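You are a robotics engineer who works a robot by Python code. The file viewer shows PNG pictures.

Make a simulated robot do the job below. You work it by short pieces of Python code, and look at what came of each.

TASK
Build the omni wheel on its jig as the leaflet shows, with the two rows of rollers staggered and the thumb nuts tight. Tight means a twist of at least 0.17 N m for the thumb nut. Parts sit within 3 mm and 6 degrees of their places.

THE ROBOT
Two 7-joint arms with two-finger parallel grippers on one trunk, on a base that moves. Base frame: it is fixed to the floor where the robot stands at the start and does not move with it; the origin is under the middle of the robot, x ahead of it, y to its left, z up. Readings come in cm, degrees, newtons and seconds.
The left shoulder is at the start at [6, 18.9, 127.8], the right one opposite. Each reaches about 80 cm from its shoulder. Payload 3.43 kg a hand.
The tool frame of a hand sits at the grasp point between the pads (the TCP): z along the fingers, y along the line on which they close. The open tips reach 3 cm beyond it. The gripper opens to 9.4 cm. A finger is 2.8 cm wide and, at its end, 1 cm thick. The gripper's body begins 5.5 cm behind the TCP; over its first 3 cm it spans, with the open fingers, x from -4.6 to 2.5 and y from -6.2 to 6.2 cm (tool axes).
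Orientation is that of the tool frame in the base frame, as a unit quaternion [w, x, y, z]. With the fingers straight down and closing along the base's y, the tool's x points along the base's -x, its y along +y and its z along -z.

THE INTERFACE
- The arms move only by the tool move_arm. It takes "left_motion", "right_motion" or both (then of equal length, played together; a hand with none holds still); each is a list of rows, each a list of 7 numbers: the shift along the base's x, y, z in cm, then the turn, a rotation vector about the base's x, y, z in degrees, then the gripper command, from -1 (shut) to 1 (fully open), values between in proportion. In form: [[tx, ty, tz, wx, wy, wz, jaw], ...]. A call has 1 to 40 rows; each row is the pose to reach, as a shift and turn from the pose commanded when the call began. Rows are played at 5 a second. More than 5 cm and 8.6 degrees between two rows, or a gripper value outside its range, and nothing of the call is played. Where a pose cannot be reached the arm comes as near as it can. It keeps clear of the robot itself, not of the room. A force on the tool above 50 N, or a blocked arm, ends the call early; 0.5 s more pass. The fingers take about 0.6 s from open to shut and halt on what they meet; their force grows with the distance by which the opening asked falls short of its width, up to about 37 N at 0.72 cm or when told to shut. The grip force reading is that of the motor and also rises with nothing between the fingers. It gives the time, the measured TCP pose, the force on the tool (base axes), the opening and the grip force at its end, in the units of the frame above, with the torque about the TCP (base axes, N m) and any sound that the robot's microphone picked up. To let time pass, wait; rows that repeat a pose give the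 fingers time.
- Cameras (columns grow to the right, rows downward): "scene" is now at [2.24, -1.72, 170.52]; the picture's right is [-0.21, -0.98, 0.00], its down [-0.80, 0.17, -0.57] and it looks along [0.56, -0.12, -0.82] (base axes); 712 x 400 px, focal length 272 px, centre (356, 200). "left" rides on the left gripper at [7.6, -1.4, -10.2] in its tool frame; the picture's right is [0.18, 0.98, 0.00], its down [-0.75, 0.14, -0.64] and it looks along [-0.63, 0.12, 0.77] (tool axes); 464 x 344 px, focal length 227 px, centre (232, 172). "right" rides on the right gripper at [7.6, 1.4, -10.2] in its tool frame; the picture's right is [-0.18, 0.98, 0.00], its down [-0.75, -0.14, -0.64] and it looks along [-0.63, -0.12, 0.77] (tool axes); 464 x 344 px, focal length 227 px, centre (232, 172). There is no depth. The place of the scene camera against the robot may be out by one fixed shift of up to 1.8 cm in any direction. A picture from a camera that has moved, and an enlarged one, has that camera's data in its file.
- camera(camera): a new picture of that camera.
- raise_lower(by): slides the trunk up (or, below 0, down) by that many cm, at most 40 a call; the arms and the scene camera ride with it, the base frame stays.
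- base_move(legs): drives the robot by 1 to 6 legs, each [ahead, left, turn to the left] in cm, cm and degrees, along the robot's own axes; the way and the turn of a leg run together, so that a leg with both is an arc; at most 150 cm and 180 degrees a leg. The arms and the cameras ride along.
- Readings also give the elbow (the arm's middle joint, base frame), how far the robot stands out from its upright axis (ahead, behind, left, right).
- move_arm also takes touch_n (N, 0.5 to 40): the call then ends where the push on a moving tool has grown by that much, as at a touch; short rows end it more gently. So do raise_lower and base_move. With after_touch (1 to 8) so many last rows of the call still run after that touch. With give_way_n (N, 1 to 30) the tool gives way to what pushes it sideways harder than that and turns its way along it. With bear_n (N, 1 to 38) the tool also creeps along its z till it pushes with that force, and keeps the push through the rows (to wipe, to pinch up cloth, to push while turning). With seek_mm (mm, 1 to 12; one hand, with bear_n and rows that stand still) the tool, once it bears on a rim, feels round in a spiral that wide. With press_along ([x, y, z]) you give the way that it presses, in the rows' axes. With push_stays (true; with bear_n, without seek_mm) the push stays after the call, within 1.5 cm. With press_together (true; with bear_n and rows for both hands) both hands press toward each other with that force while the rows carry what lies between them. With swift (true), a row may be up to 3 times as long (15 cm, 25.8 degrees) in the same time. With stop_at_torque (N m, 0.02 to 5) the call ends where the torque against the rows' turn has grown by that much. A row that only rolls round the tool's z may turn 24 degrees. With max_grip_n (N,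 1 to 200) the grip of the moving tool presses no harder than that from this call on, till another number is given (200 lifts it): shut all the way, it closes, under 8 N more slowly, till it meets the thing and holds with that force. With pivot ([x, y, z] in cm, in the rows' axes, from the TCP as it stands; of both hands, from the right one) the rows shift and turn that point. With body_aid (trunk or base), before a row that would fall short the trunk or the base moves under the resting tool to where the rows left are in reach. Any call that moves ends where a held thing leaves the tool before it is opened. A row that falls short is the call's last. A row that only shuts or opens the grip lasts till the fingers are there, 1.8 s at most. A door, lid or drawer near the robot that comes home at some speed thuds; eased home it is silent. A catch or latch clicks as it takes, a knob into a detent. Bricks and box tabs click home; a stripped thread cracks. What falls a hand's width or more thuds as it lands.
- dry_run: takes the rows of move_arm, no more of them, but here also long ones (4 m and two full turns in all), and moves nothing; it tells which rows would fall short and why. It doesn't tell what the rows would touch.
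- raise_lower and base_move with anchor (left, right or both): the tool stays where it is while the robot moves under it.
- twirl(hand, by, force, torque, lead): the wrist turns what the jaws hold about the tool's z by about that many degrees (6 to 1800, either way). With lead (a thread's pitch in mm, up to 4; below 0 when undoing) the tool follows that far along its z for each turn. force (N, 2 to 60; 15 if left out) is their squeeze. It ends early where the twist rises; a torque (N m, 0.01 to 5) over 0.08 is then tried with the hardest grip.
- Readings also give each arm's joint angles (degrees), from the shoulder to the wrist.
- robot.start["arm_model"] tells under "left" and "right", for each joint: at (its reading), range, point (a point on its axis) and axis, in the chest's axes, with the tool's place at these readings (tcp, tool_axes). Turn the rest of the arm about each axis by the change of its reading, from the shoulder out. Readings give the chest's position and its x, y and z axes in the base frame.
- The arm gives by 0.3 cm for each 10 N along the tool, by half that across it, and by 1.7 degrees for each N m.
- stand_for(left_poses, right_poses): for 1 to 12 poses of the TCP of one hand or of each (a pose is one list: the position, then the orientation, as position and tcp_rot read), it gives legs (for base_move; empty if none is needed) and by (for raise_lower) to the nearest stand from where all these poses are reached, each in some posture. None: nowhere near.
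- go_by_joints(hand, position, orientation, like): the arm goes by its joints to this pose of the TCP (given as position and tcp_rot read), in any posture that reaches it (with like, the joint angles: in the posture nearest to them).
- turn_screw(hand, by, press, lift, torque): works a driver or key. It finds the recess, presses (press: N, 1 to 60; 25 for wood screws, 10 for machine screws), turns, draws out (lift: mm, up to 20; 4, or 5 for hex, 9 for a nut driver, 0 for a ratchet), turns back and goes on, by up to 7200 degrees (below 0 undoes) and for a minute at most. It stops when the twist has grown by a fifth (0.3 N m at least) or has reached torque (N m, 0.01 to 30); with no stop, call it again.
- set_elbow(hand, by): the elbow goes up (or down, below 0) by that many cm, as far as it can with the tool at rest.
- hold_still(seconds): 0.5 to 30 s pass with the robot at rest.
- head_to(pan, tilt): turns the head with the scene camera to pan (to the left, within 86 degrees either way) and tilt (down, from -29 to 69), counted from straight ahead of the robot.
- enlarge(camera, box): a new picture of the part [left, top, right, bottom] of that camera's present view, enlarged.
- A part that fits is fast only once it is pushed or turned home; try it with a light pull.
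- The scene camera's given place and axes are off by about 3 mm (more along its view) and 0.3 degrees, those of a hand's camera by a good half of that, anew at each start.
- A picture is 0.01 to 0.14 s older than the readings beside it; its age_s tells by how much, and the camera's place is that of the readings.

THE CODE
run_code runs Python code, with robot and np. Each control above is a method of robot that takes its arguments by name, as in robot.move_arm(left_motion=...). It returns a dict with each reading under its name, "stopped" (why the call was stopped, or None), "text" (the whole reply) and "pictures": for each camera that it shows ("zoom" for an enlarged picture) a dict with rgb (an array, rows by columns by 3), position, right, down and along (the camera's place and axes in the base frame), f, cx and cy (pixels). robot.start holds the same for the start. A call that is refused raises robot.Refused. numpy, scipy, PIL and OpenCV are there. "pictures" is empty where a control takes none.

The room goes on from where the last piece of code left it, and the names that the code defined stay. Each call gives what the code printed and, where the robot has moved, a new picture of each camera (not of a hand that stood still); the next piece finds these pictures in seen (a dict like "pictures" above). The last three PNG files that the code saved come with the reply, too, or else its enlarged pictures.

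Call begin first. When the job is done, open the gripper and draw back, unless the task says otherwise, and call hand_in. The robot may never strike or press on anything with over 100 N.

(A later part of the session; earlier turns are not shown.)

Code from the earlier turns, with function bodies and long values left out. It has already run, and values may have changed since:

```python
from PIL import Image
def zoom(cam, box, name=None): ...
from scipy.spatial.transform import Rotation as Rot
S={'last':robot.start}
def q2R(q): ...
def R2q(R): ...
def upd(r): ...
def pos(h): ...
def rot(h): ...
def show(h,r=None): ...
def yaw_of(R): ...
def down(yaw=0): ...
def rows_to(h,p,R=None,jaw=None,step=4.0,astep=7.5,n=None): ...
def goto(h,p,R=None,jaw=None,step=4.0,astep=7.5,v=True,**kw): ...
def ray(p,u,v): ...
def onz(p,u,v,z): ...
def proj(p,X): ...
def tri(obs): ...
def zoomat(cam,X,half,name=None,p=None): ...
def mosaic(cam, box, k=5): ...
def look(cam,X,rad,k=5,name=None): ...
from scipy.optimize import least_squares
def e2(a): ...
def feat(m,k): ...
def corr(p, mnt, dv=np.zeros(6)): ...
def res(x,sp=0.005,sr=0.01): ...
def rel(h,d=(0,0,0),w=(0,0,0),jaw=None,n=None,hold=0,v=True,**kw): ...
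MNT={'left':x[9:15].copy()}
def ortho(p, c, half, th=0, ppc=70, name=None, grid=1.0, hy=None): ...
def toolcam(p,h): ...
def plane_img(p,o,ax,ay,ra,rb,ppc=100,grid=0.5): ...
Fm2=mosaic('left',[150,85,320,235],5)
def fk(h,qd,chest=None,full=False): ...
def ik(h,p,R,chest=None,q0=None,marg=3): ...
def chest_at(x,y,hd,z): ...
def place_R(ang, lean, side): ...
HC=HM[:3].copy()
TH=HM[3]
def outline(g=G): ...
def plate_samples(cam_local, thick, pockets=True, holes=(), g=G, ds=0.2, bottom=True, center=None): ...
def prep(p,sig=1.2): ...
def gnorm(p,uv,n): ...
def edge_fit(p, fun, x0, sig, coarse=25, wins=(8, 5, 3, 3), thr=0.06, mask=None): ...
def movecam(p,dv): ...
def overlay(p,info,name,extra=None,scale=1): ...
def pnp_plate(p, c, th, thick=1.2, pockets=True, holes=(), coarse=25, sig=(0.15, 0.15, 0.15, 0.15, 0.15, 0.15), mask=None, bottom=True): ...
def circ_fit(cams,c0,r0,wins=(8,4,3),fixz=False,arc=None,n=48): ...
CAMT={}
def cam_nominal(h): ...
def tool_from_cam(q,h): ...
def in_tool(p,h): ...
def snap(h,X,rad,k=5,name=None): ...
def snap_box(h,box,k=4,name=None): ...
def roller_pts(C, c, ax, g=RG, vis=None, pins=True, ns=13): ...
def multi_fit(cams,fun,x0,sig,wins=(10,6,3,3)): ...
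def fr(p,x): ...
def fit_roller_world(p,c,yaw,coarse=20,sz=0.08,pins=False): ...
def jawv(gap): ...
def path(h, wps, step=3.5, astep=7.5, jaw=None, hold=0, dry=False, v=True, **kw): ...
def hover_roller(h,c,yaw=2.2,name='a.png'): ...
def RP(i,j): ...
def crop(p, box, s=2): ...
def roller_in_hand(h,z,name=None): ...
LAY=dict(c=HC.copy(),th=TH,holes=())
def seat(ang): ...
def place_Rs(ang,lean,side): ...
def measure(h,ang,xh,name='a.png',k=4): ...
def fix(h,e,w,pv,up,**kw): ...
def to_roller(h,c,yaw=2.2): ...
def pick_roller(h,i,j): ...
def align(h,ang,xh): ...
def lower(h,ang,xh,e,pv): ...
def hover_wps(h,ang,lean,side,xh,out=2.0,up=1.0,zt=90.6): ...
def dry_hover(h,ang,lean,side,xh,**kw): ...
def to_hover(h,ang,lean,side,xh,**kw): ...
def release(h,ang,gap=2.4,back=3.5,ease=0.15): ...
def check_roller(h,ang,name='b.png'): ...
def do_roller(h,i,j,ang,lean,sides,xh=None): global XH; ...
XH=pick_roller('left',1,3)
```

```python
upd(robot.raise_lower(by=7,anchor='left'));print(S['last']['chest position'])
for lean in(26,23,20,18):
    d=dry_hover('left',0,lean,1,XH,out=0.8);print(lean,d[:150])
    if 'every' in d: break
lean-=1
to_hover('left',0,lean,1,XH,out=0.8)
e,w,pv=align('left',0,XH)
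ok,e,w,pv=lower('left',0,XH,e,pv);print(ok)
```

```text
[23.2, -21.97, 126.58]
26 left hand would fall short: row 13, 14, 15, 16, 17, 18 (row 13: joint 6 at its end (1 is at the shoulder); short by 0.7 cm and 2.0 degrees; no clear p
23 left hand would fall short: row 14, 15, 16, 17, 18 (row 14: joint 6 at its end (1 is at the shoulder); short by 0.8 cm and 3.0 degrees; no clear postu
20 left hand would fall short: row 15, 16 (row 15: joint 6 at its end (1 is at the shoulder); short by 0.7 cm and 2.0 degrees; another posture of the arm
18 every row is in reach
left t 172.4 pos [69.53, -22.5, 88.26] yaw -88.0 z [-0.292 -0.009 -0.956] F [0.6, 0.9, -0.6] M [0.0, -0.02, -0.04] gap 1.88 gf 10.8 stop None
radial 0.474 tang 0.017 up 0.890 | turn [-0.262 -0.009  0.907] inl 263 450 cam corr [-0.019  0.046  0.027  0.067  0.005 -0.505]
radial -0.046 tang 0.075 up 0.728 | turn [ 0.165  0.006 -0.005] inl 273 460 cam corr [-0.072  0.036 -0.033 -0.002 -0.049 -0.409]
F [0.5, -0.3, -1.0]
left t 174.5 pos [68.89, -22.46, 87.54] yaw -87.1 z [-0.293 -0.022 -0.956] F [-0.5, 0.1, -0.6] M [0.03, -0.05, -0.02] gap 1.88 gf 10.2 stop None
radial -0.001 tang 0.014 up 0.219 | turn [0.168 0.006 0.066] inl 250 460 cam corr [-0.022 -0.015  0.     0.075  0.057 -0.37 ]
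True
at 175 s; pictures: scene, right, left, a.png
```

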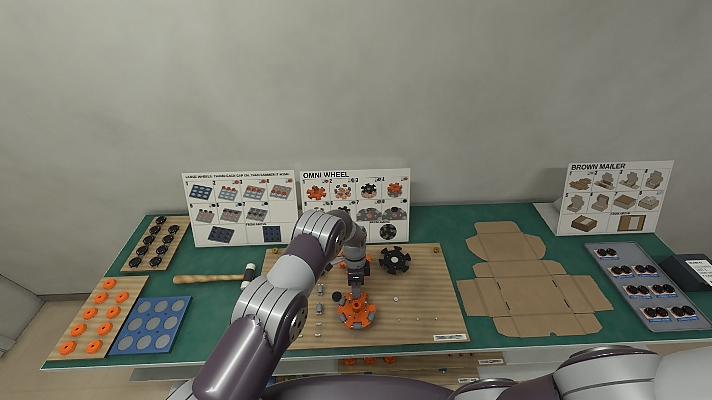

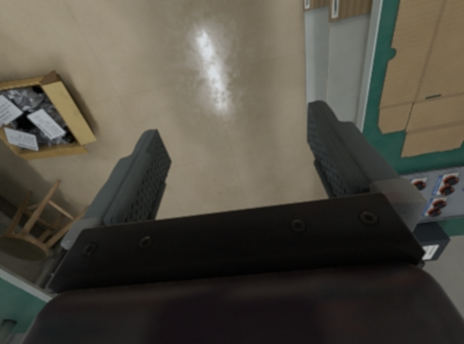

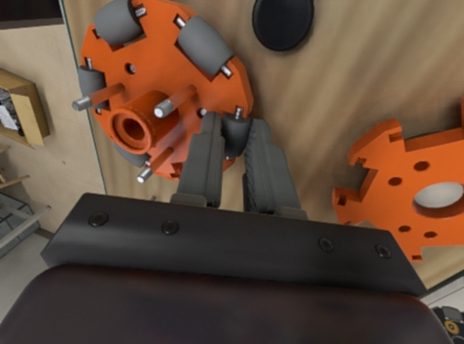

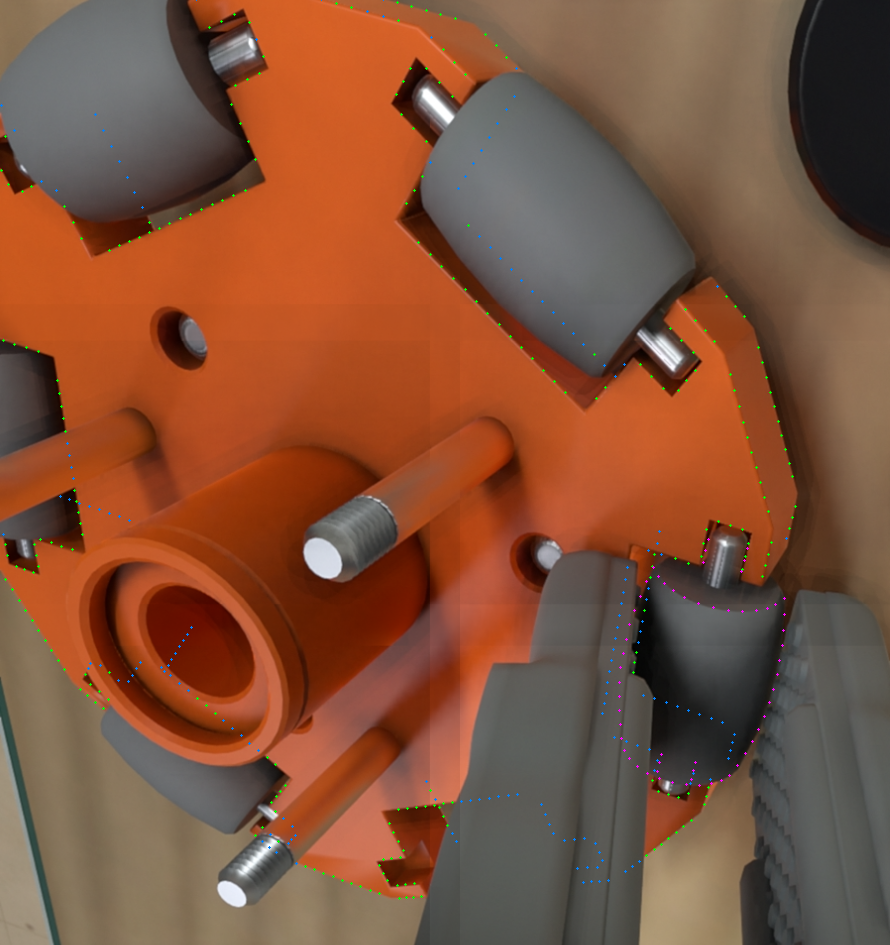

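```python
release('left',0,ease=0.06);check_roller('left',0,'a.png')
to_roller('left',[60,8])
path('left',[([50,25,102],down(30))],jaw=1.0)
upd(robot.raise_lower(by=-6))
print(pos('right'))
path('right',[([45,-62,102],down(-45)),([58,-40,100],down(0)),([61.5,-22.5,96],down(0))])
MNT['right']=np.zeros(6)
VR=[]
upd(robot.hold_still(seconds=0.5));VR.append(look('right',HC,7,5))
q,x_,info=pnp_plate(VR[0],HC,TH,1.25);print(x_,info['inl']);overlay(VR[0],info,'b.png')
```

```text
left t 175.9 pos [68.93, -22.45, 87.57] yaw -87.1 z [-0.289 -0.02  -0.957] F [-0.3, -0.1, 0.1] M [-0.01, -0.04, 0.01] gap 2.33 gf 0.1 stop None
left t 177.2 pos [70.02, -22.33, 90.92] yaw -87.1 z [-0.289 -0.02  -0.957] F [-0.4, 0.1, 0.3] M [-0.02, -0.03, 0.01] gap 2.33 gf 0.0 stop None
cam corr [ 0.042 -0.038 -0.141  0.058  0.032 -0.416] 263
left t 183.6 pos [49.9, 24.96, 101.93] yaw 30.0 z [ 0.002  0.001 -1.   ] F [-0.6, 0.0, 0.2] M [0.0, -0.01, 0.0] gap 9.4 gf 0.1 stop None
[ 28.83 -77.06 108.86]
right t 190.3 pos [61.44, -22.37, 95.89] yaw -0.1 z [-0.008  0.    -1.   ] F [0.2, -0.2, 0.1] M [0.03, -0.01, 0.02] gap 9.4 gf 0.1 stop None
[-0.026  0.067  0.09  -0.068 -0.138 -0.377] 371
at 191 s; pictures: scene, right, left, a.png, b.png
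```

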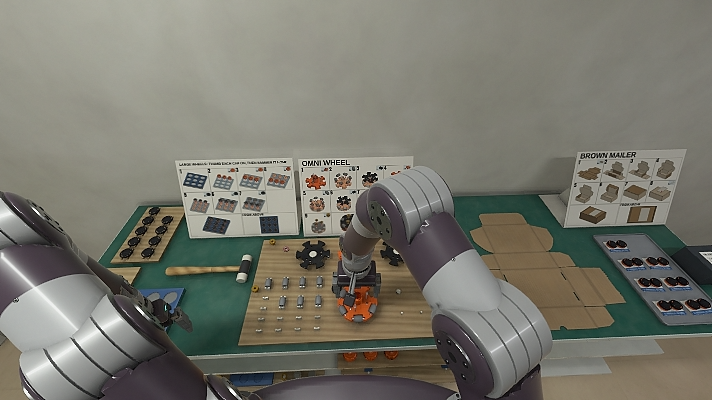

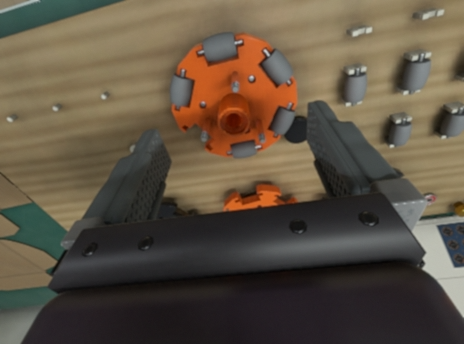

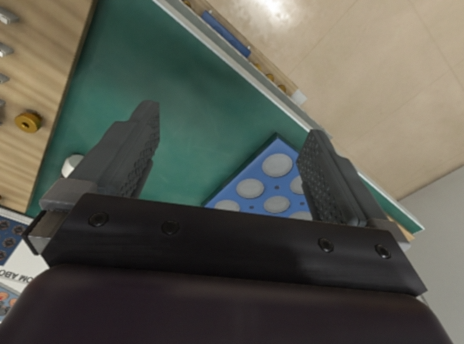

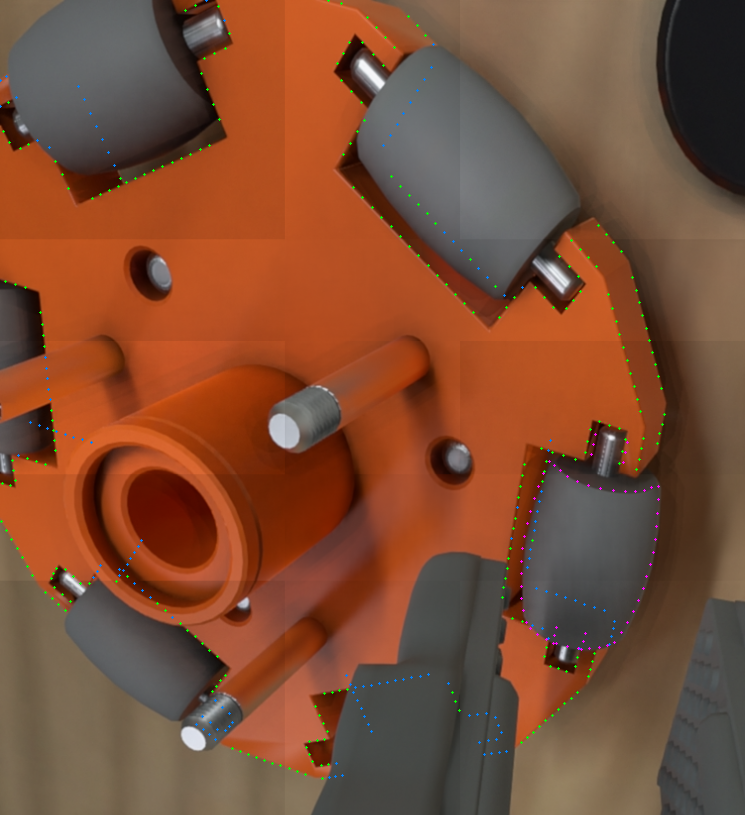

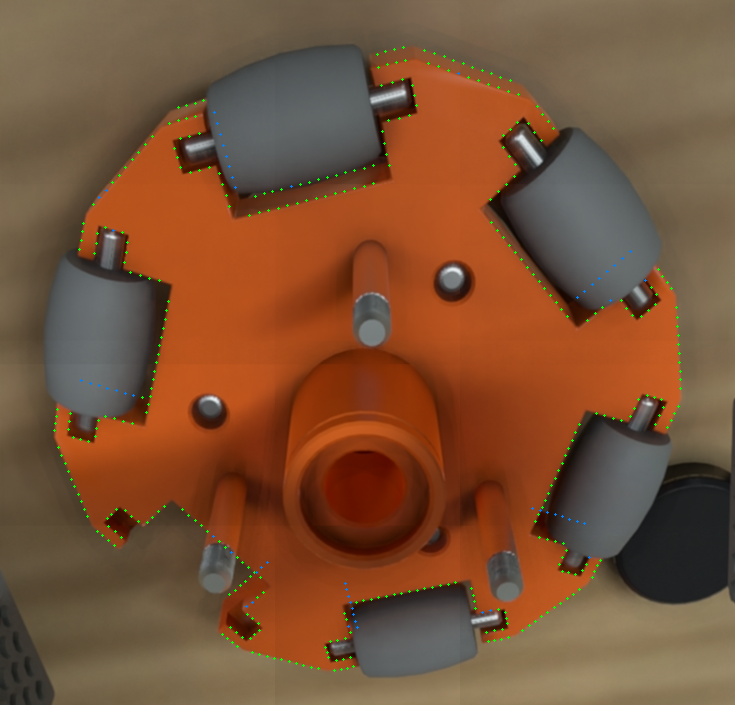

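```python
cur=0
for yw in(90,180,90,0,-90):
    off=Rot.from_euler('z',yw,degrees=True).apply([-1.5,0,0])
    path('right',[(np.r_[HC[:2],95]+off,down(yw))],v=False);upd(robot.hold_still(seconds=0.5))
    VR.append(look('right',HC,7,4))
PN=[pnp_plate(p,HC,TH,1.25,sig=(.3,.3,.3,.5,.5,.8)) for p in VR]
for q,x_,info in PN: print(x_,info['inl'])
def res2(x):
    out=[x[:3]/0.12,x[3:6]/0.15,x[6:9]/np.array([.07,.07,.02]),[x[9]/0.7]]
    Rz=Rot.from_euler('z',x[9],degrees=True)
    for p,(q,_,_) in zip(VR,PN):
        c=corr(p,x[:6]);pp=Rz.apply(q['position']-HC)+HC+x[6:9]
        A=np.stack([c[k] for k in('right','down','along')],1);B=Rz.as_matrix()@np.stack([q[k] for k in('right','down','along')],1)
        out+=[(c['position']-pp)/0.08,Rot.from_matrix(A@B.T).as_rotvec(degrees=True)/0.15]
    return np.concatenate(out)
s=least_squares(res2,np.zeros(10));print(s.x,np.sqrt(np.mean(s.fun**2)))
MNT['right']=s.x[:6]
ax=np.mean([np.stack([p['R'].inv().apply(p[k]) for k in('right','down','along')],1) for p in VR],0);u_,_,v_=np.linalg.svd(ax);ax=u_@v_
print(np.mean([p['R'].inv().apply(p['position']-p['tcp']) for p in VR],0))
CAMT['right']=(np.array([7.6,1.42,-10.2])+MNT['right'][:3],Rot.from_rotvec(MNT['right'][3:],degrees=True).as_matrix()@ax);print(CAMT['right'])
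path('right',[([66,-10,94],down(0))],jaw=-0.55,hold=3)
ims=[]
Fr=mosaic('right',[150,85,320,235],5)
Image.fromarray(plane_img(in_tool(Fr,'right'),[1.4,0,0],[0,1,0],[0,0,1],(-4.5,4.5),(-1,4),ppc=110)).save('a.png')
Image.fromarray(plane_img(in_tool(Fm2,'left'),[1.4,0,0],[0,1,0],[0,0,1],(-4.5,4.5),(-1,4),ppc=110)).save('b.png')
```

```text
[-0.049  0.105  0.071 -0.161 -0.205 -0.395] 372
[ 0.103  0.086  0.092  0.07  -0.055 -0.417] 375
[-0.059  0.17   0.141 -0.054  0.109 -0.161] 353
[ 0.037  0.005  0.145  0.15  -0.079 -0.4  ] 376
[-0.012  0.09  -0.023 -0.09  -0.15  -0.381] 375
[-0.025  0.147  0.05  -0.006  0.025 -0.362] 374
[ 0.03  -0.082 -0.072  0.051 -0.099  0.037  0.003 -0.09  -0.002  0.31 ] 0.5614842046213366
[  7.667   1.444 -10.194]
(array([  7.63 ,   1.338, -10.272]), array([[-0.185, -0.752, -0.633],
       [ 0.983, -0.142, -0.119],
       [ 0.   , -0.644,  0.765]]))
right t 211.2 pos [65.93, -10.05, 93.8] yaw -0.0 z [-0.006  0.002 -1.   ] F [0.0, 1.0, 0.3] M [-0.01, 0.02, -0.02] gap 2.11 gf 0.0 stop None
at 211 s; pictures: scene, right, a.png, b.png
```

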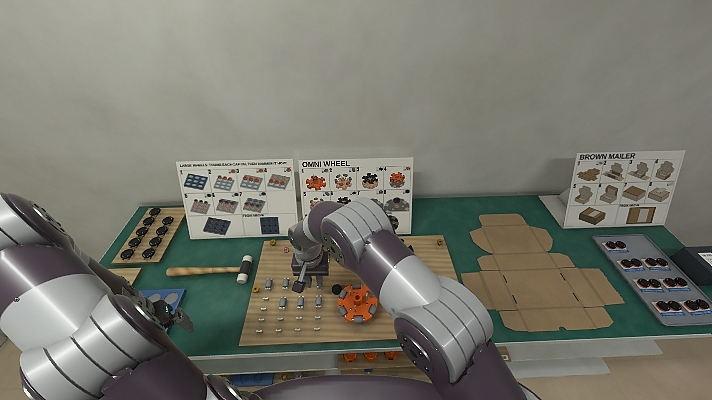

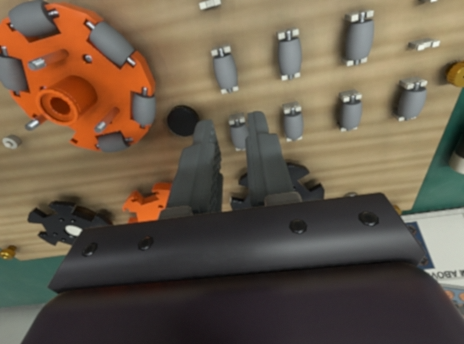

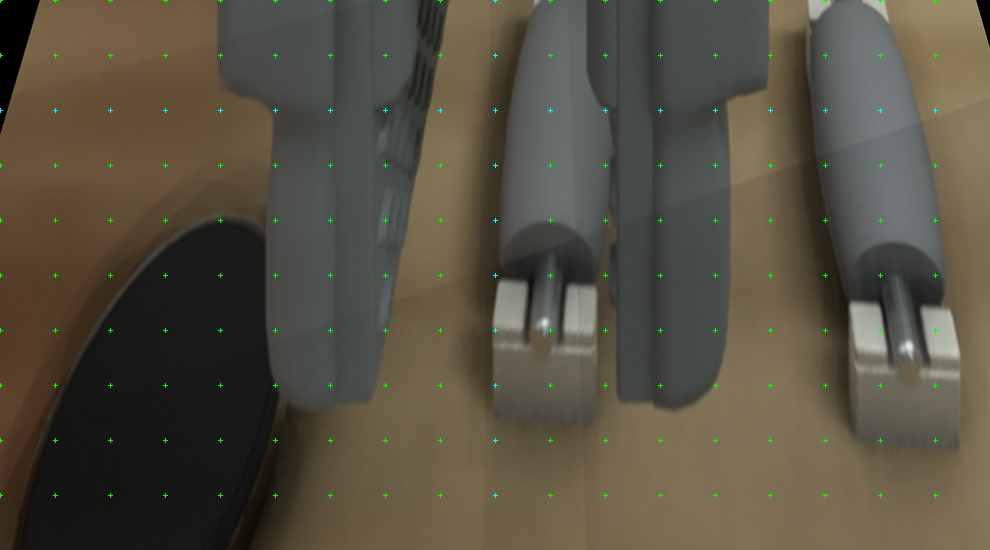

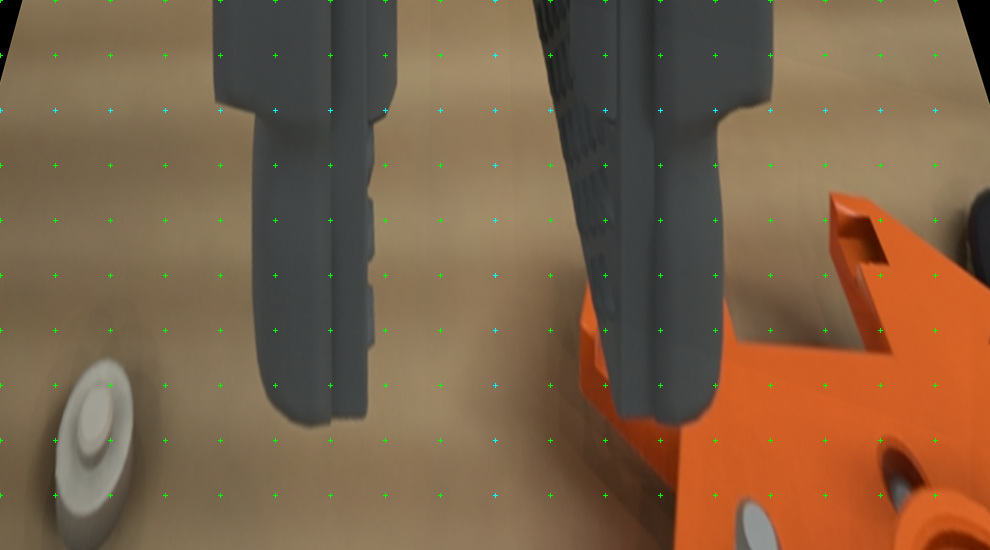

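```python
CAMT['right']=(CAMT['right'][0]+[0.07,0,-0.02],CAMT['right'][1])
LAY['th']=2.3;LAY['c']=HC+[0,-0.05,0]
XH=pick_roller('right',1,0)
for side in(-1,1):
    d=dry_hover('right',300,35,side,XH);print(side,d)
    if 'every' in d: break
to_hover('right',300,35,side,XH)
e,w,pv=align('right',300,XH)
ok,e,w,pv=lower('right',300,XH,e,pv);print(ok)
```

```text
roller [ 64.074 -10.349  82.97    1.923] inl 44 48 move [-0.092 -0.015 -2.594] dyaw -0.54
roller in tool [ 0.015 -0.179  2.705] read z 2.719999999999999 42
again [-0.034 -0.057  2.763] 2.719999999999999 43
right t 219.7 pos [64.02, -10.27, 94.19] yaw 2.3 z [-0.002  0.004 -1.   ] F [0.2, 0.2, -0.3] M [0.01, -0.02, -0.01] gap 1.87 gf 10.9 stop None
in hand [ 0.009 -0.013  2.737 -0.047  0.628] inl 28 44
-1 every row is in reach
right t 223.3 pos [66.84, -28.4, 88.31] yaw 32.5 z [-0.3    0.487 -0.82 ] F [0.8, 0.3, -0.3] M [0.01, 0.01, 0.04] gap 1.87 gf 10.4 stop None
radial 0.117 tang 0.103 up 1.154 | turn [-0.519  0.821  0.356] inl 220 460 cam corr [-0.064  0.251 -0.096  0.124 -0.002 -0.012]
radial 0.104 tang -0.003 up 0.688 | turn [ 0.118 -0.187 -0.167] inl 210 450 cam corr [-0.072  0.173  0.065  0.123  0.141  0.029]
radial -0.036 tang -0.066 up 0.732 | turn [ 0.104 -0.164 -0.21 ] inl 207 450 cam corr [-0.004  0.175 -0.037  0.122  0.132  0.021]
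F [0.9, -0.1, 0.4]
right t 226.3 pos [66.68, -28.39, 87.35] yaw 32.4 z [-0.318  0.475 -0.82 ] F [-0.9, 0.3, 1.2] M [0.06, 0.03, -0.01] gap 1.87 gf 11.0 stop None
radial 0.000 tang -0.003 up 0.208 | turn [ 0.12  -0.19  -0.321] inl 212 460 cam corr [0.136 0.16  0.016 0.012 0.07  0.043]
True
at 226 s; pictures: scene, right, c.png, a.png
```

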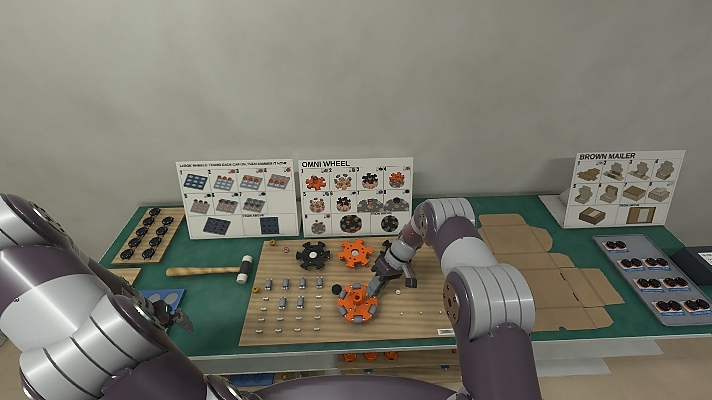

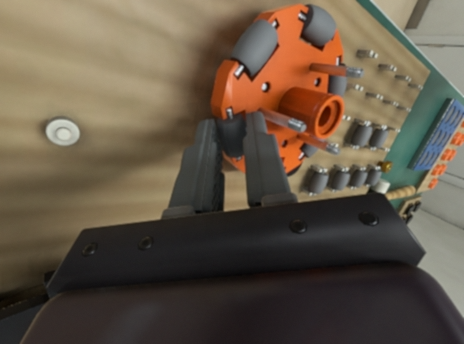

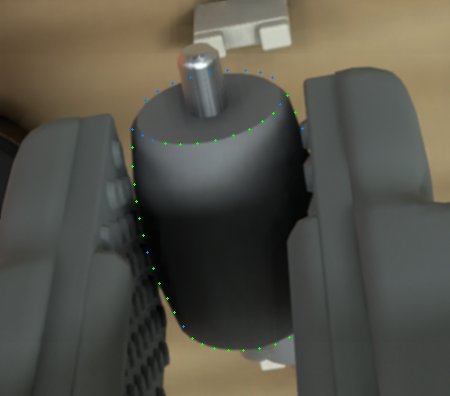

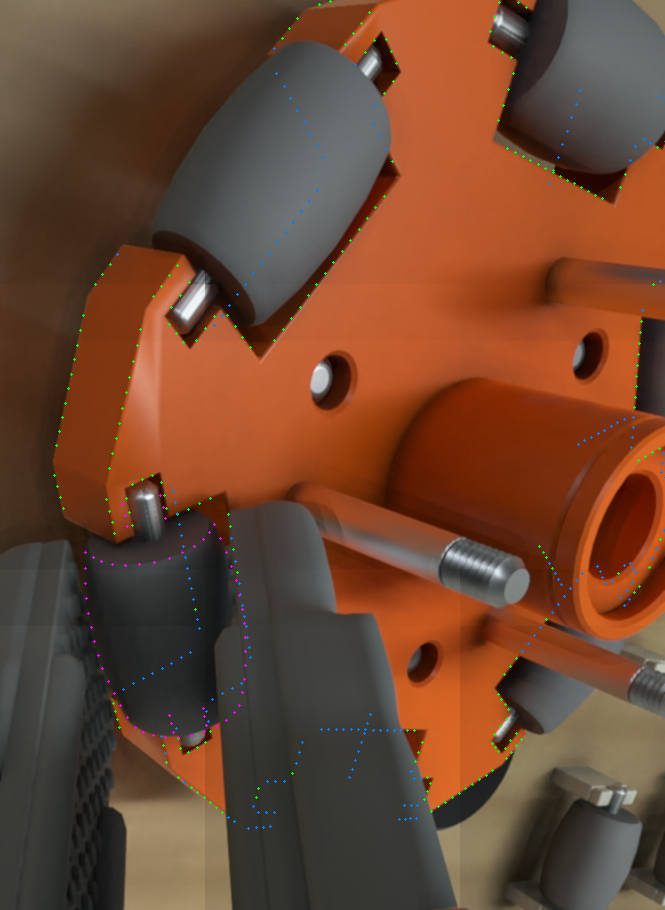

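```python
release('right',300);check_roller('right',300,None or 'c.png')
to_roller('right',[64,-24],0)
path('right',[([65,-22.5,96],down(0))],jaw=1.0,hold=2)
p=snap('right',HC,7,5);q,x_,info=pnp_plate(p,LAY['c'],LAY['th'],1.25);print(x_)
overlay(p,info,'a.png',np.vstack([proj(q,roller_pts(np.array(q['position']),seat(a),e2(LAY['th']+a+90))[0]) for a in range(0,360,60)]))
path('right',[([81,-37.3,94],down(0))],hold=2)
B2=snap('right',[83,-37.3,84],7.5,5,'b.png')
```

```text
right t 227.7 pos [66.72, -28.53, 87.31] yaw 32.2 z [-0.319  0.475 -0.82 ] F [-0.2, 0.9, -0.1] M [-0.01, 0.01, 0.01] gap 2.4 gf 0.1 stop None
right t 229.0 pos [67.85, -30.18, 90.24] yaw 32.2 z [-0.319  0.475 -0.82 ] F [-0.1, 0.0, 0.1] M [0.01, 0.03, 0.04] gap 2.4 gf 0.0 stop None
cam corr [-0.071  0.249 -0.01   0.01   0.119  0.046] 244
right t 232.1 pos [64.97, -22.64, 95.79] yaw -0.2 z [-0.002  0.004 -1.   ] F [-0.1, 0.7, 0.0] M [-0.01, 0.02, -0.01] gap 9.36 gf 0.0 stop None
[-0.225  0.136  0.07   0.064  0.01  -0.063]
right t 234.3 pos [80.8, -37.32, 94.02] yaw -0.1 z [-0.002 -0.004 -1.   ] F [-0.1, -0.1, -0.2] M [-0.01, 0.01, -0.01] gap 9.36 gf 0.1 stop None
at 234 s; pictures: scene, right, c.png, a.png, b.png
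```

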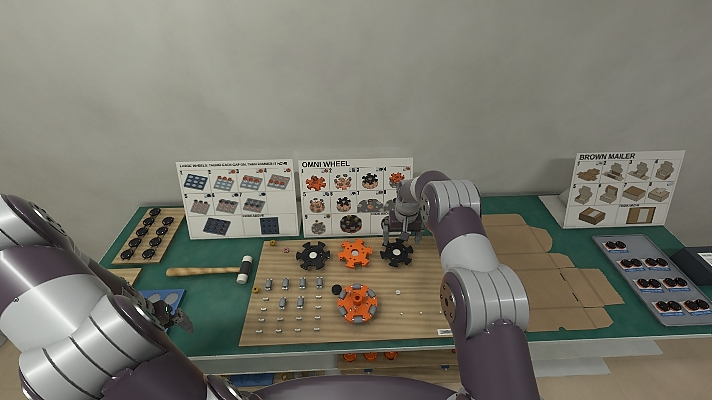

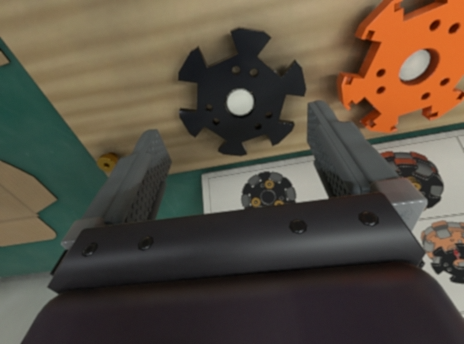

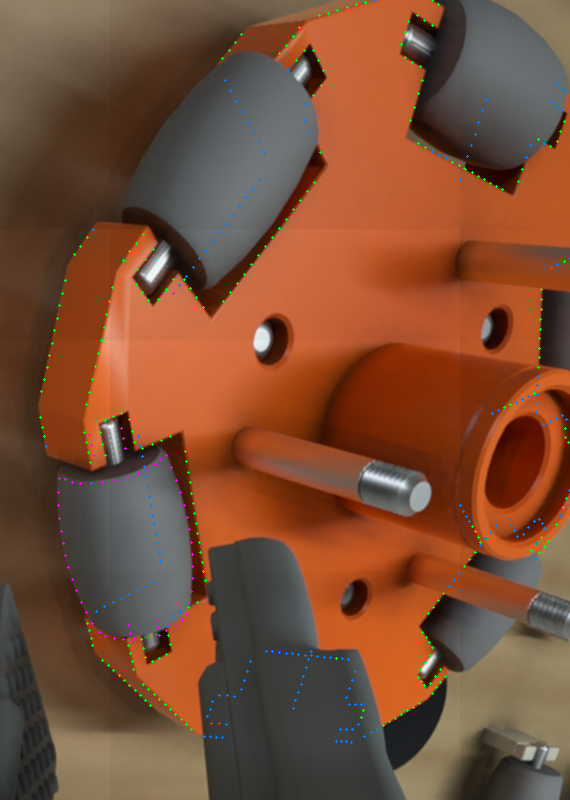

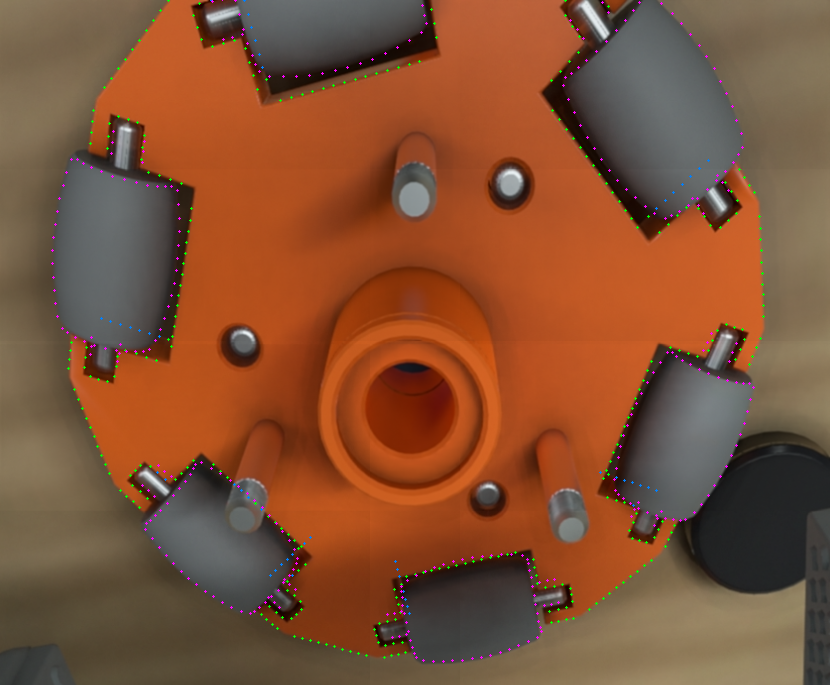

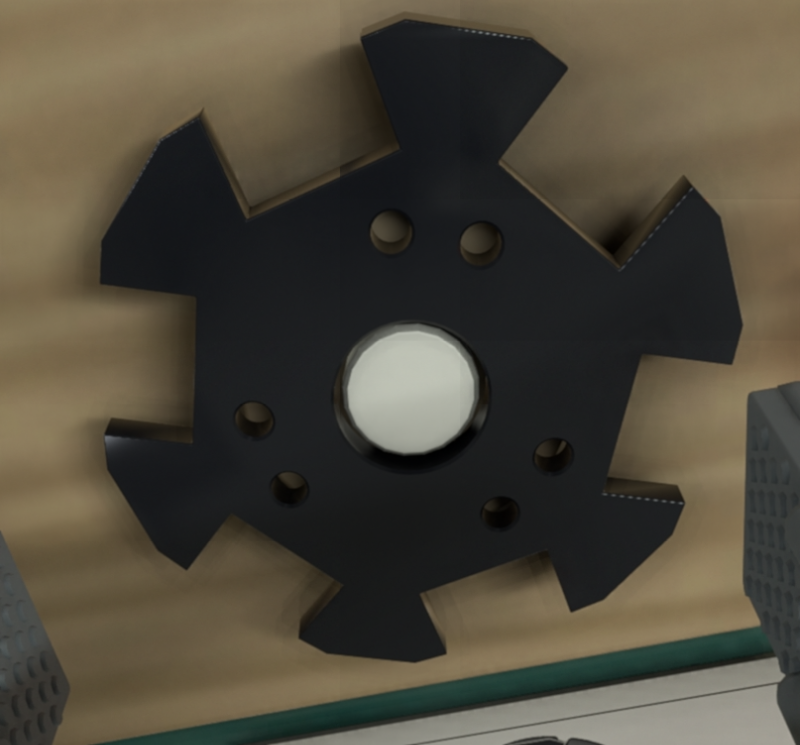

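```python
HOLES=[(3.0*e2(a),0.36) for a in(15,45,135,165,255,285)]+[(np.zeros(3),1.55)]
def fit_plate(p,c,R,thick,pockets,coarse=20,sig=(1,1,1,.3,.3,5),mask=None,holes=HOLES,bottom=True,wins=(8,5,3,3),thr=0.05):
    # pose of a plate (top face centre c, rotation R) seen from camera p
    c=np.array(c,float)
    Pp,Tt=plate_samples(R.inv().apply(np.array(p['position'])-c),thick,pockets,holes,bottom=bottom)
    def fun(x):
        Rx=Rot.from_rotvec(x[3:],degrees=True)*R;X=Rx.apply(Pp)+c+x[:3]
        return proj(p,X),proj(p,X+0.02*Rx.apply(Tt))
    x,info=edge_fit(p,fun,np.zeros(6),sig,coarse,wins=wins,mask=mask,thr=thr)
    return c+x[:3],Rot.from_rotvec(x[3:],degrees=True)*R,info
def Rz(a): return Rot.from_euler('z',a,degrees=True)
def zang(R): m=R.as_matrix();return np.degrees(np.arctan2(m[1,0],m[0,0]))
def init_plate(p,uvs,z0=84):
    # uvs: the three hole pairs' pixels
    best=None
    for z in np.arange(z0-2,z0+2,0.02):
        X=np.array([onz(p,*uv,z) for uv in uvs]);c=X.mean(0);r=np.linalg.norm(X-c,axis=1).mean()
        if best is None or abs(r-3)<best[0]: best=(abs(r-3),c,X)
    _,c,X=best;m=(X[0]+X[1])/2-c
    return c,(np.degrees(np.arctan2(m[1],m[0]))-30+60)%120-60
c,th=init_plate(B2,[(391,232),(481,244),(553,455),(500,513),(290,489),(254,421)]);print(c,th)
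for tk in(0.5,0.6,0.7,0.8):
    c_,R_,info=fit_plate(B2,c,Rz(th),tk,False);print(tk,c_,zang(R_),R_.apply([0,0,1]),info['inl'],info['N'],info['med'])
c_,R_,info=fit_plate(B2,c,Rz(th),0.7,False);overlay(B2,info,'a.png')
_=ortho(B2,c_,6.5,zang(R_),75,None,0.5);Image.fromarray((255*(_/255)**0.6).astype(np.uint8)).save('b.png')
for a in(15,135,255): print(circ_fit([B2],c_+3*e2(zang(R_)+a),0.36,wins=(4,3),fixz=True)[0][3])
print(circ_fit([B2],c_,1.55,wins=(4,3),fixz=True))
```

```text
[ 82.047 -36.974  83.96 ] 12.13860874769344
0.5 [ 82.093 -36.975  83.869] 12.047675220896675 [-0.004  0.001  1.   ] 360 480 0.32023194729774734
0.6 [ 82.082 -36.977  83.877] 12.079237137757023 [-0.005  0.     1.   ] 387 480 0.46296555311659804
0.7 [ 82.085 -36.977  83.881] 12.092513625084512 [-0.005  0.     1.   ] 406 480 0.3089698999134096
0.8 [ 82.093 -36.977  83.878] 12.088900106408293 [-0.006  0.001  1.   ] 390 480 0.28336601706809983
0.3617366083459419
0.363384179331288
0.3763492300209633
(array([ 82.114, -36.969,  83.881,   1.499]), 0.5720399422436055)
at 234 s; pictures: a.png, b.png
```

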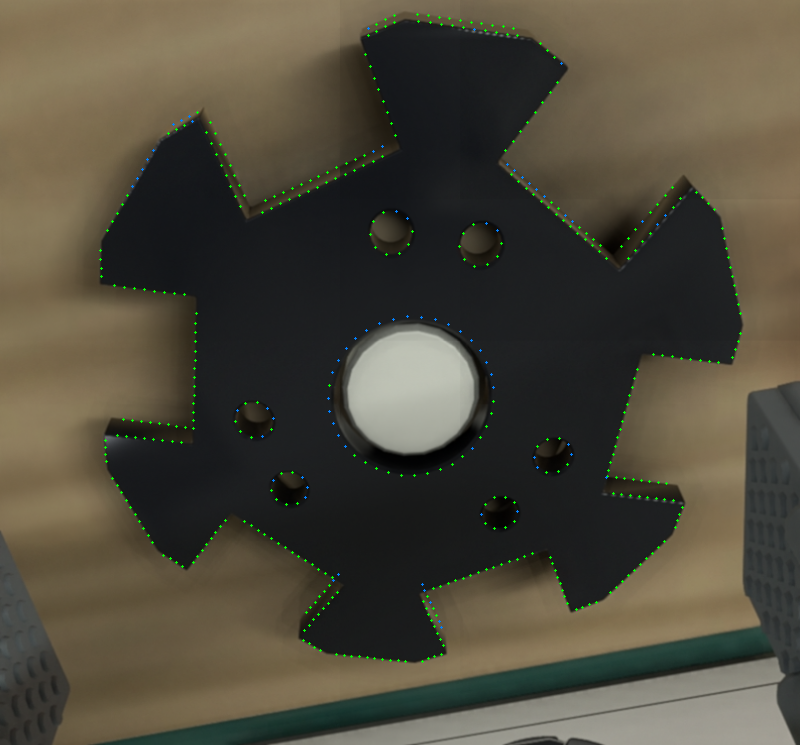

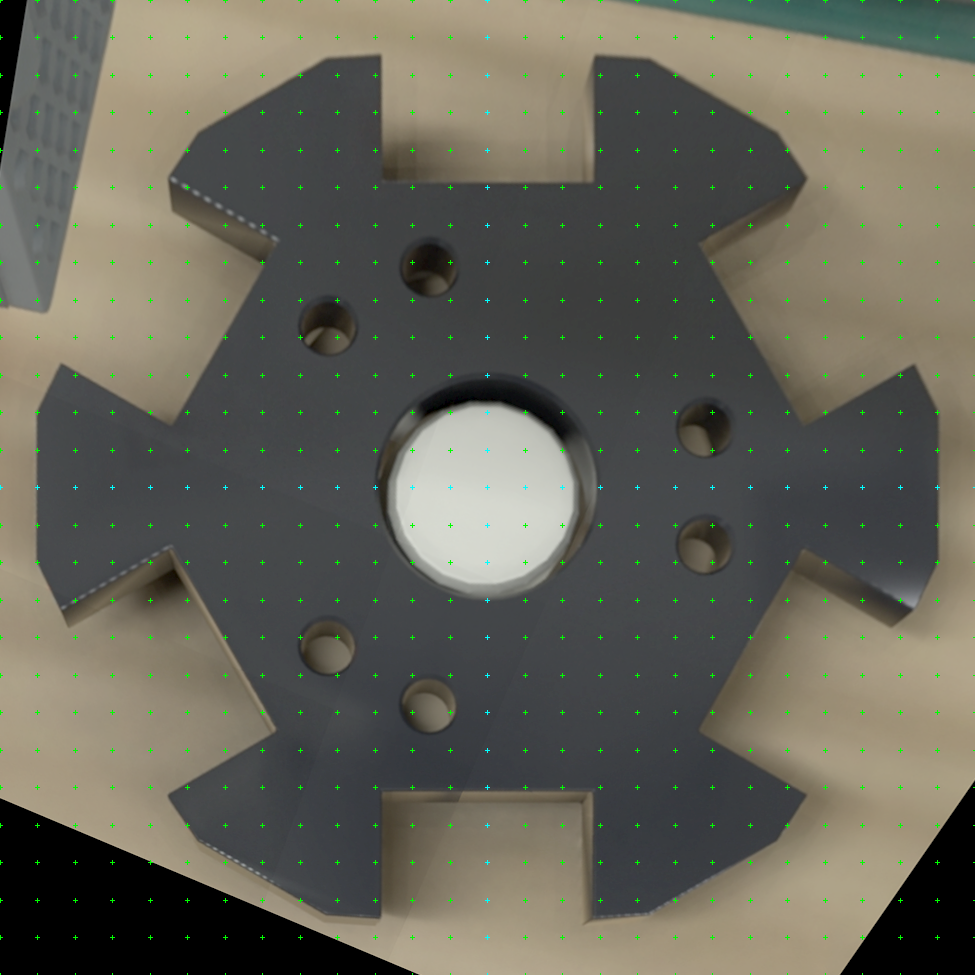

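```python
HOLES=[(3.0*e2(a),0.365) for a in(15,45,135,165,255,285)]+[(np.zeros(3),1.5)]
fit_plate.__defaults__=(20,(1,1,1,.3,.3,5),None,HOLES,True,(8,5,3,3),0.05)
PB2=(np.array([82.09,-36.98,83.88]),12.1)
def tiltR(yaw,tau):
    # tau>0 lifts the camera side
    h=e2(yaw+180);return Rot.from_rotvec(np.cross(h,[0,0,1])*tau,degrees=True)*down(yaw)
def grip_tcp(c,yaw,tau,d):
    R=tiltR(yaw,tau);h=e2(yaw+180);sg=np.sign(tau);t=np.radians(abs(tau))
    mid=(d/np.tan(t)-d*np.tan(t))/2*0.8
    corner=np.array(c)-[0,0,d]-sg*mid*h
    return corner-R.apply([-1.4*sg,0,3]),R
print(tiltR(0,30).apply([1,0,0]),tiltR(0,30).apply([0,0,1]))
def seq(h,p0,y0,t0,p1,y1,t1):
    n=int(max(1,np.ceil(abs(y1-y0)/25),np.ceil(abs(t1-t0)/15)))
    return [(np.array(p0)+(np.array(p1)-np.array(p0))*k/n,tiltR(y0+(y1-y0)*k/n,t0+(t1-t0)*k/n)) for k in range(1,n+1)]
def dry_long(h,wps):
    p0,R0=pos(h),rot(h)
    rows=[[*map(float,np.array(p)-p0),*map(float,(R*R0.inv()).as_rotvec(degrees=True)),1.0] for p,R in wps]
    return robot.dry_run(**{h+'_motion':rows})['text']
for yaw,tau in[(162.1,30),(-137.9,30),(-17.9,-30),(-77.9,30),(102.1,30)]:
    g,R=grip_tcp(PB2[0],yaw,tau,0.8);pl,R2=grip_tcp(HC+[0,0,1.4],yaw-9.8,tau,0.8)
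    w=[(np.array([68,-38,97.]),down(0))]+seq('right',[68,-38,97],0,0,[68,-38,97],yaw,0)+seq('right',[68,-38,97],yaw,0,g+[0,0,5],yaw,tau)+[(g,R),(g+[0,0,8],R),(pl+[0,0,6],R2),(pl,R2)]
    print(yaw,tau,len(w),dry_long('right',w))
```

```text
[-0.866 -0.     0.5  ] [-0.5    0.    -0.866]
162.1 30 14 every row is in reach
-137.9 30 13 every row is in reach
-17.9 -30 8 every row is in reach
-77.9 30 11 right hand would fall short: row 7, 8, 9 (row 7: joint 6 at its end (1 is at the shoulder); short by 2.7 cm and 5.0 degrees; another posture of the arm reaches the last pose; with body_aid the robot looks for a place from which the rows are in reach)
102.1 30 12 every row is in reach
at 234 s; pictures: scene
```

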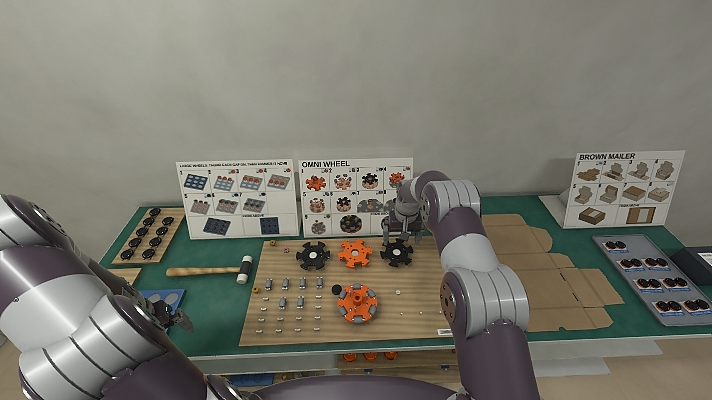

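```python
yaw=162.1;g,R=grip_tcp(PB2[0],yaw,30,0.8)
path('right',[([68,-40,97],down(0))]+seq('right',[68,-40,97],0,0,[68,-40,97],yaw,0),v=False)
path('right',seq('right',[68,-40,97],yaw,0,g+[0,0,6],yaw,30)+[(g+[0,0,2],R)],hold=2)
print(S['last']['right_joint angles'])
def finger_pts(t,R,gap):
    out=[]
    for s_ in(1,-1):
        for x_ in np.linspace(-1.4,1.4,12): out.append([x_,s_*gap/2,3])
        for z_ in np.linspace(1,3,8): out+= [[-1.4,s_*gap/2,z_],[1.4,s_*gap/2,z_]]
    return t+R.apply(out)
def see_plate(h,c,th,thick,pockets,name='a.png',k=4,**kw):
    p=snap(h,c,6.8,k);c_,R_,info=fit_plate(p,c,Rz(th) if np.isscalar(th) else th,thick,pockets,**kw);t,R=tool_from_cam(p,h)
    print('plate',c_,'th %.2f'%zang(R_),'n',R_.apply([0,0,1]),'inl',info['inl'],info['N'])
    if name:
        q=dict(p);q['rgb']=(255*(p['rgb']/255)**0.7).astype(np.uint8);overlay(q,info,name,proj(p,finger_pts(t,R,S['last'][h+'_finger_gap'])))
    return c_,R_,t,R,p
c_,R_,t,R,p=see_plate('right',*PB2,0.75,False)
```

```text
right t 243.2 pos [81.69, -36.54, 88.43] yaw 162.0 z [ 0.471 -0.149 -0.869] F [0.1, -0.6, 0.4] M [0.01, 0.02, 0.01] gap 9.36 gf 0.1 stop None
[-9.7, 43.3, 58.2, 45.8, -66.9, 14.1, -89.3]
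plate [ 81.93  -36.88   83.871] th 12.16 n [ 0.003 -0.002  1.   ] inl 337 433
at 243 s; pictures: scene, right, a.png
```

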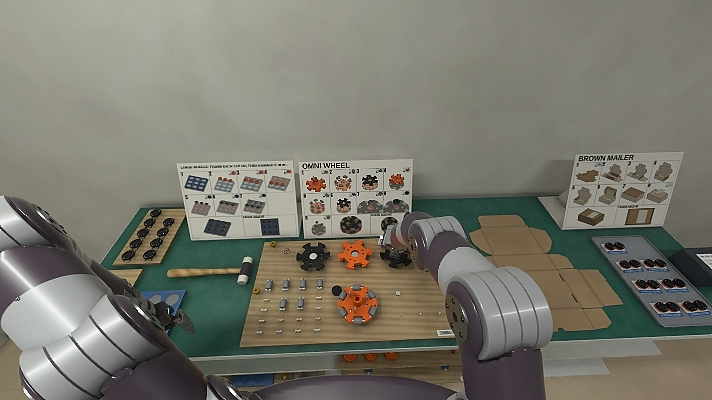

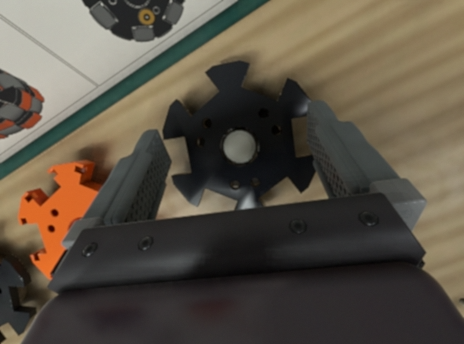

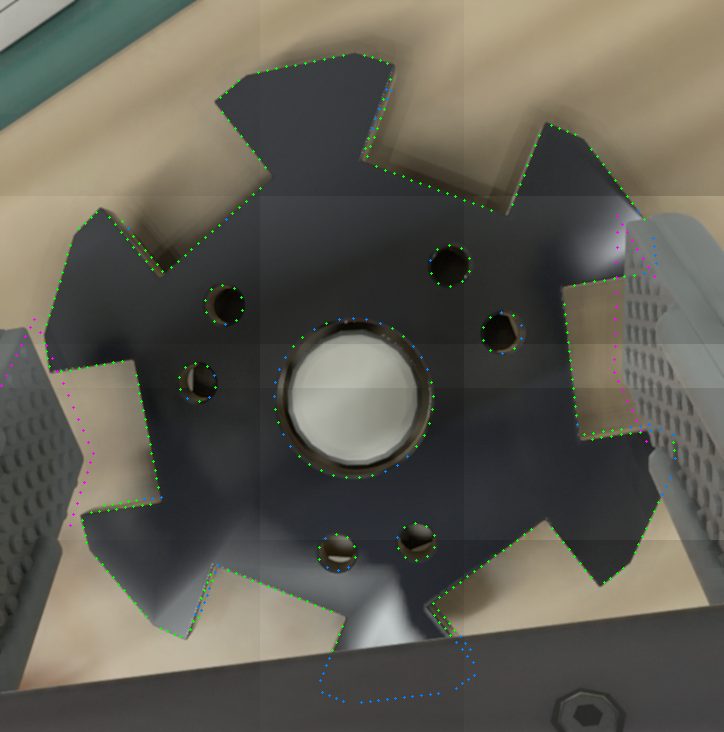

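```python
def go_grip(h,c_,R_,t,R,yaw,tau,d,up=0,**kw):
    yw=yaw+((zang(R_)+30-yaw+30)%60-30)
    g,Rg=grip_tcp(c_,yw,tau,d);w=(Rg*R.inv()).as_rotvec(degrees=True)
    print('move',g-t,'turn',w)
    return rel(h,g-t+[0,0,up],w,n=4,hold=2,**kw)
go_grip('right',c_,R_,t,R,yaw,30,0.85,touch_n=4)
c_,R_,t,R,p=see_plate('right',c_,R_,0.75,False)
g,_=grip_tcp(c_,yaw,30,0.85);print(g-t)
```

```text
move [-0.27   0.004 -1.962] turn [-0.376 -0.247  0.03 ]
right t 244.5 pos [81.19, -36.76, 86.35] yaw 161.9 z [ 0.479 -0.16  -0.863] F [0.2, -0.5, 0.7] M [-0.03, -0.01, -0.01] gap 9.36 gf 0.1 stop None
plate [ 81.829 -36.926  83.949] th 12.09 n [ 0.001 -0.003  1.   ] inl 314 433
[0.156 0.151 0.023]
at 245 s; pictures: scene, right, a.png
```

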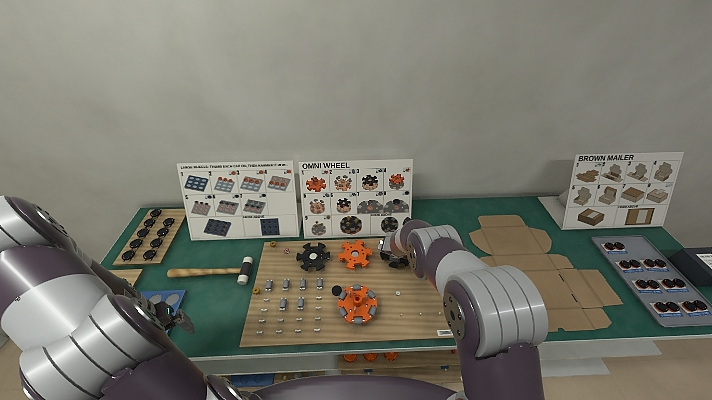

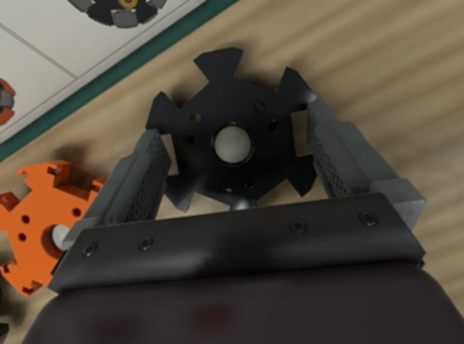

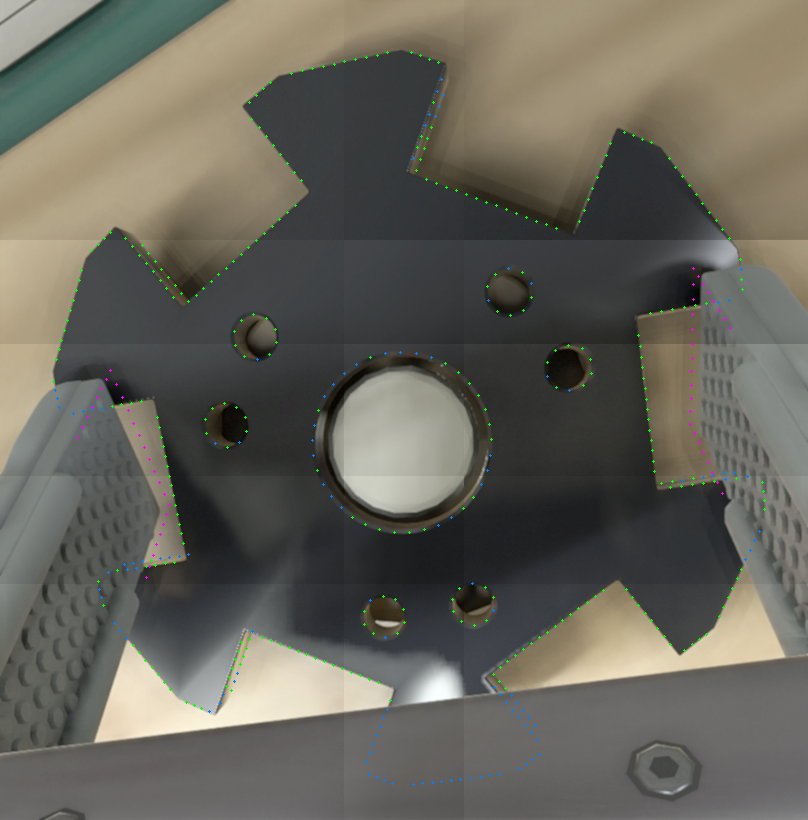

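```python
rel('right',g-t,n=1,hold=1,v=False)
rel('right',jaw=jawv(8.6),hold=2)
rel('right',jaw=-1,hold=4,max_grip_n=30)
c0_,R0_,t,R,p=see_plate('right',c_,R_,0.75,False,None)
print('in tool',R.inv().apply(c0_-t))
rel('right',[0,0,1.5],n=5,hold=1,touch_n=8)
rel('right',[0,0,6],n=4,hold=2)
def held(h,o,Ro,thick,pockets,name='a.png',k=4,**kw):
    p=look(h,pos(h)+rot(h).apply(o),6.8,k);q=in_tool(p,h)
    o2,Ro2,info=fit_plate(q,o,Ro,thick,pockets,sig=(.5,.5,.3,1,1,1),**kw)
    print('held',o2,'changed',(Ro2*Ro.inv()).as_rotvec(degrees=True),'normal',(rot(h)*Ro2).apply([0,0,1]),'inl',info['inl'],info['N'])
    if name: q['rgb']=(255*(p['rgb']/255)**0.7).astype(np.uint8);overlay(q,info,name)
    return o2,Ro2
o,Ro=held('right',R.inv().apply(c0_-t),R.inv()*R0_,0.75,False)
print(upd(robot.hold_still(seconds=1))['right_contact_force'])
```

```text
right t 246.3 pos [81.37, -36.57, 86.31] yaw 161.9 z [ 0.474 -0.154 -0.867] F [-0.5, 0.4, -0.8] M [0.01, 0.0, -0.03] gap 8.66 gf 0.1 stop None
right t 247.7 pos [81.38, -36.6, 86.33] yaw 161.9 z [ 0.472 -0.156 -0.868] F [0.2, 0.2, -0.4] M [0.0, -0.04, 0.01] gap 8.05 gf 29.5 stop None
plate [ 81.889 -36.899  83.857] th 12.10 n [ 0.    -0.001  1.   ] inl 286 433
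in tool [-0.622 -0.014  2.396]
right t 249.1 pos [81.26, -36.73, 87.88] yaw 161.9 z [ 0.472 -0.156 -0.868] F [-0.4, 0.0, 0.2] M [0.05, 0.01, -0.01] gap 8.05 gf 29.1 stop None
right t 250.4 pos [81.34, -36.67, 93.91] yaw 161.9 z [ 0.472 -0.156 -0.868] F [-0.2, 0.5, 0.2] M [0.03, 0.0, 0.0] gap 8.05 gf 29.0 stop None
held [-0.624 -0.018  2.413] changed [-0.019  0.021 -0.033] normal [ 0.002 -0.001  1.   ] inl 281 433
[-0.2, 0.2, 0.6]
at 251 s; pictures: scene, right, a.png
```

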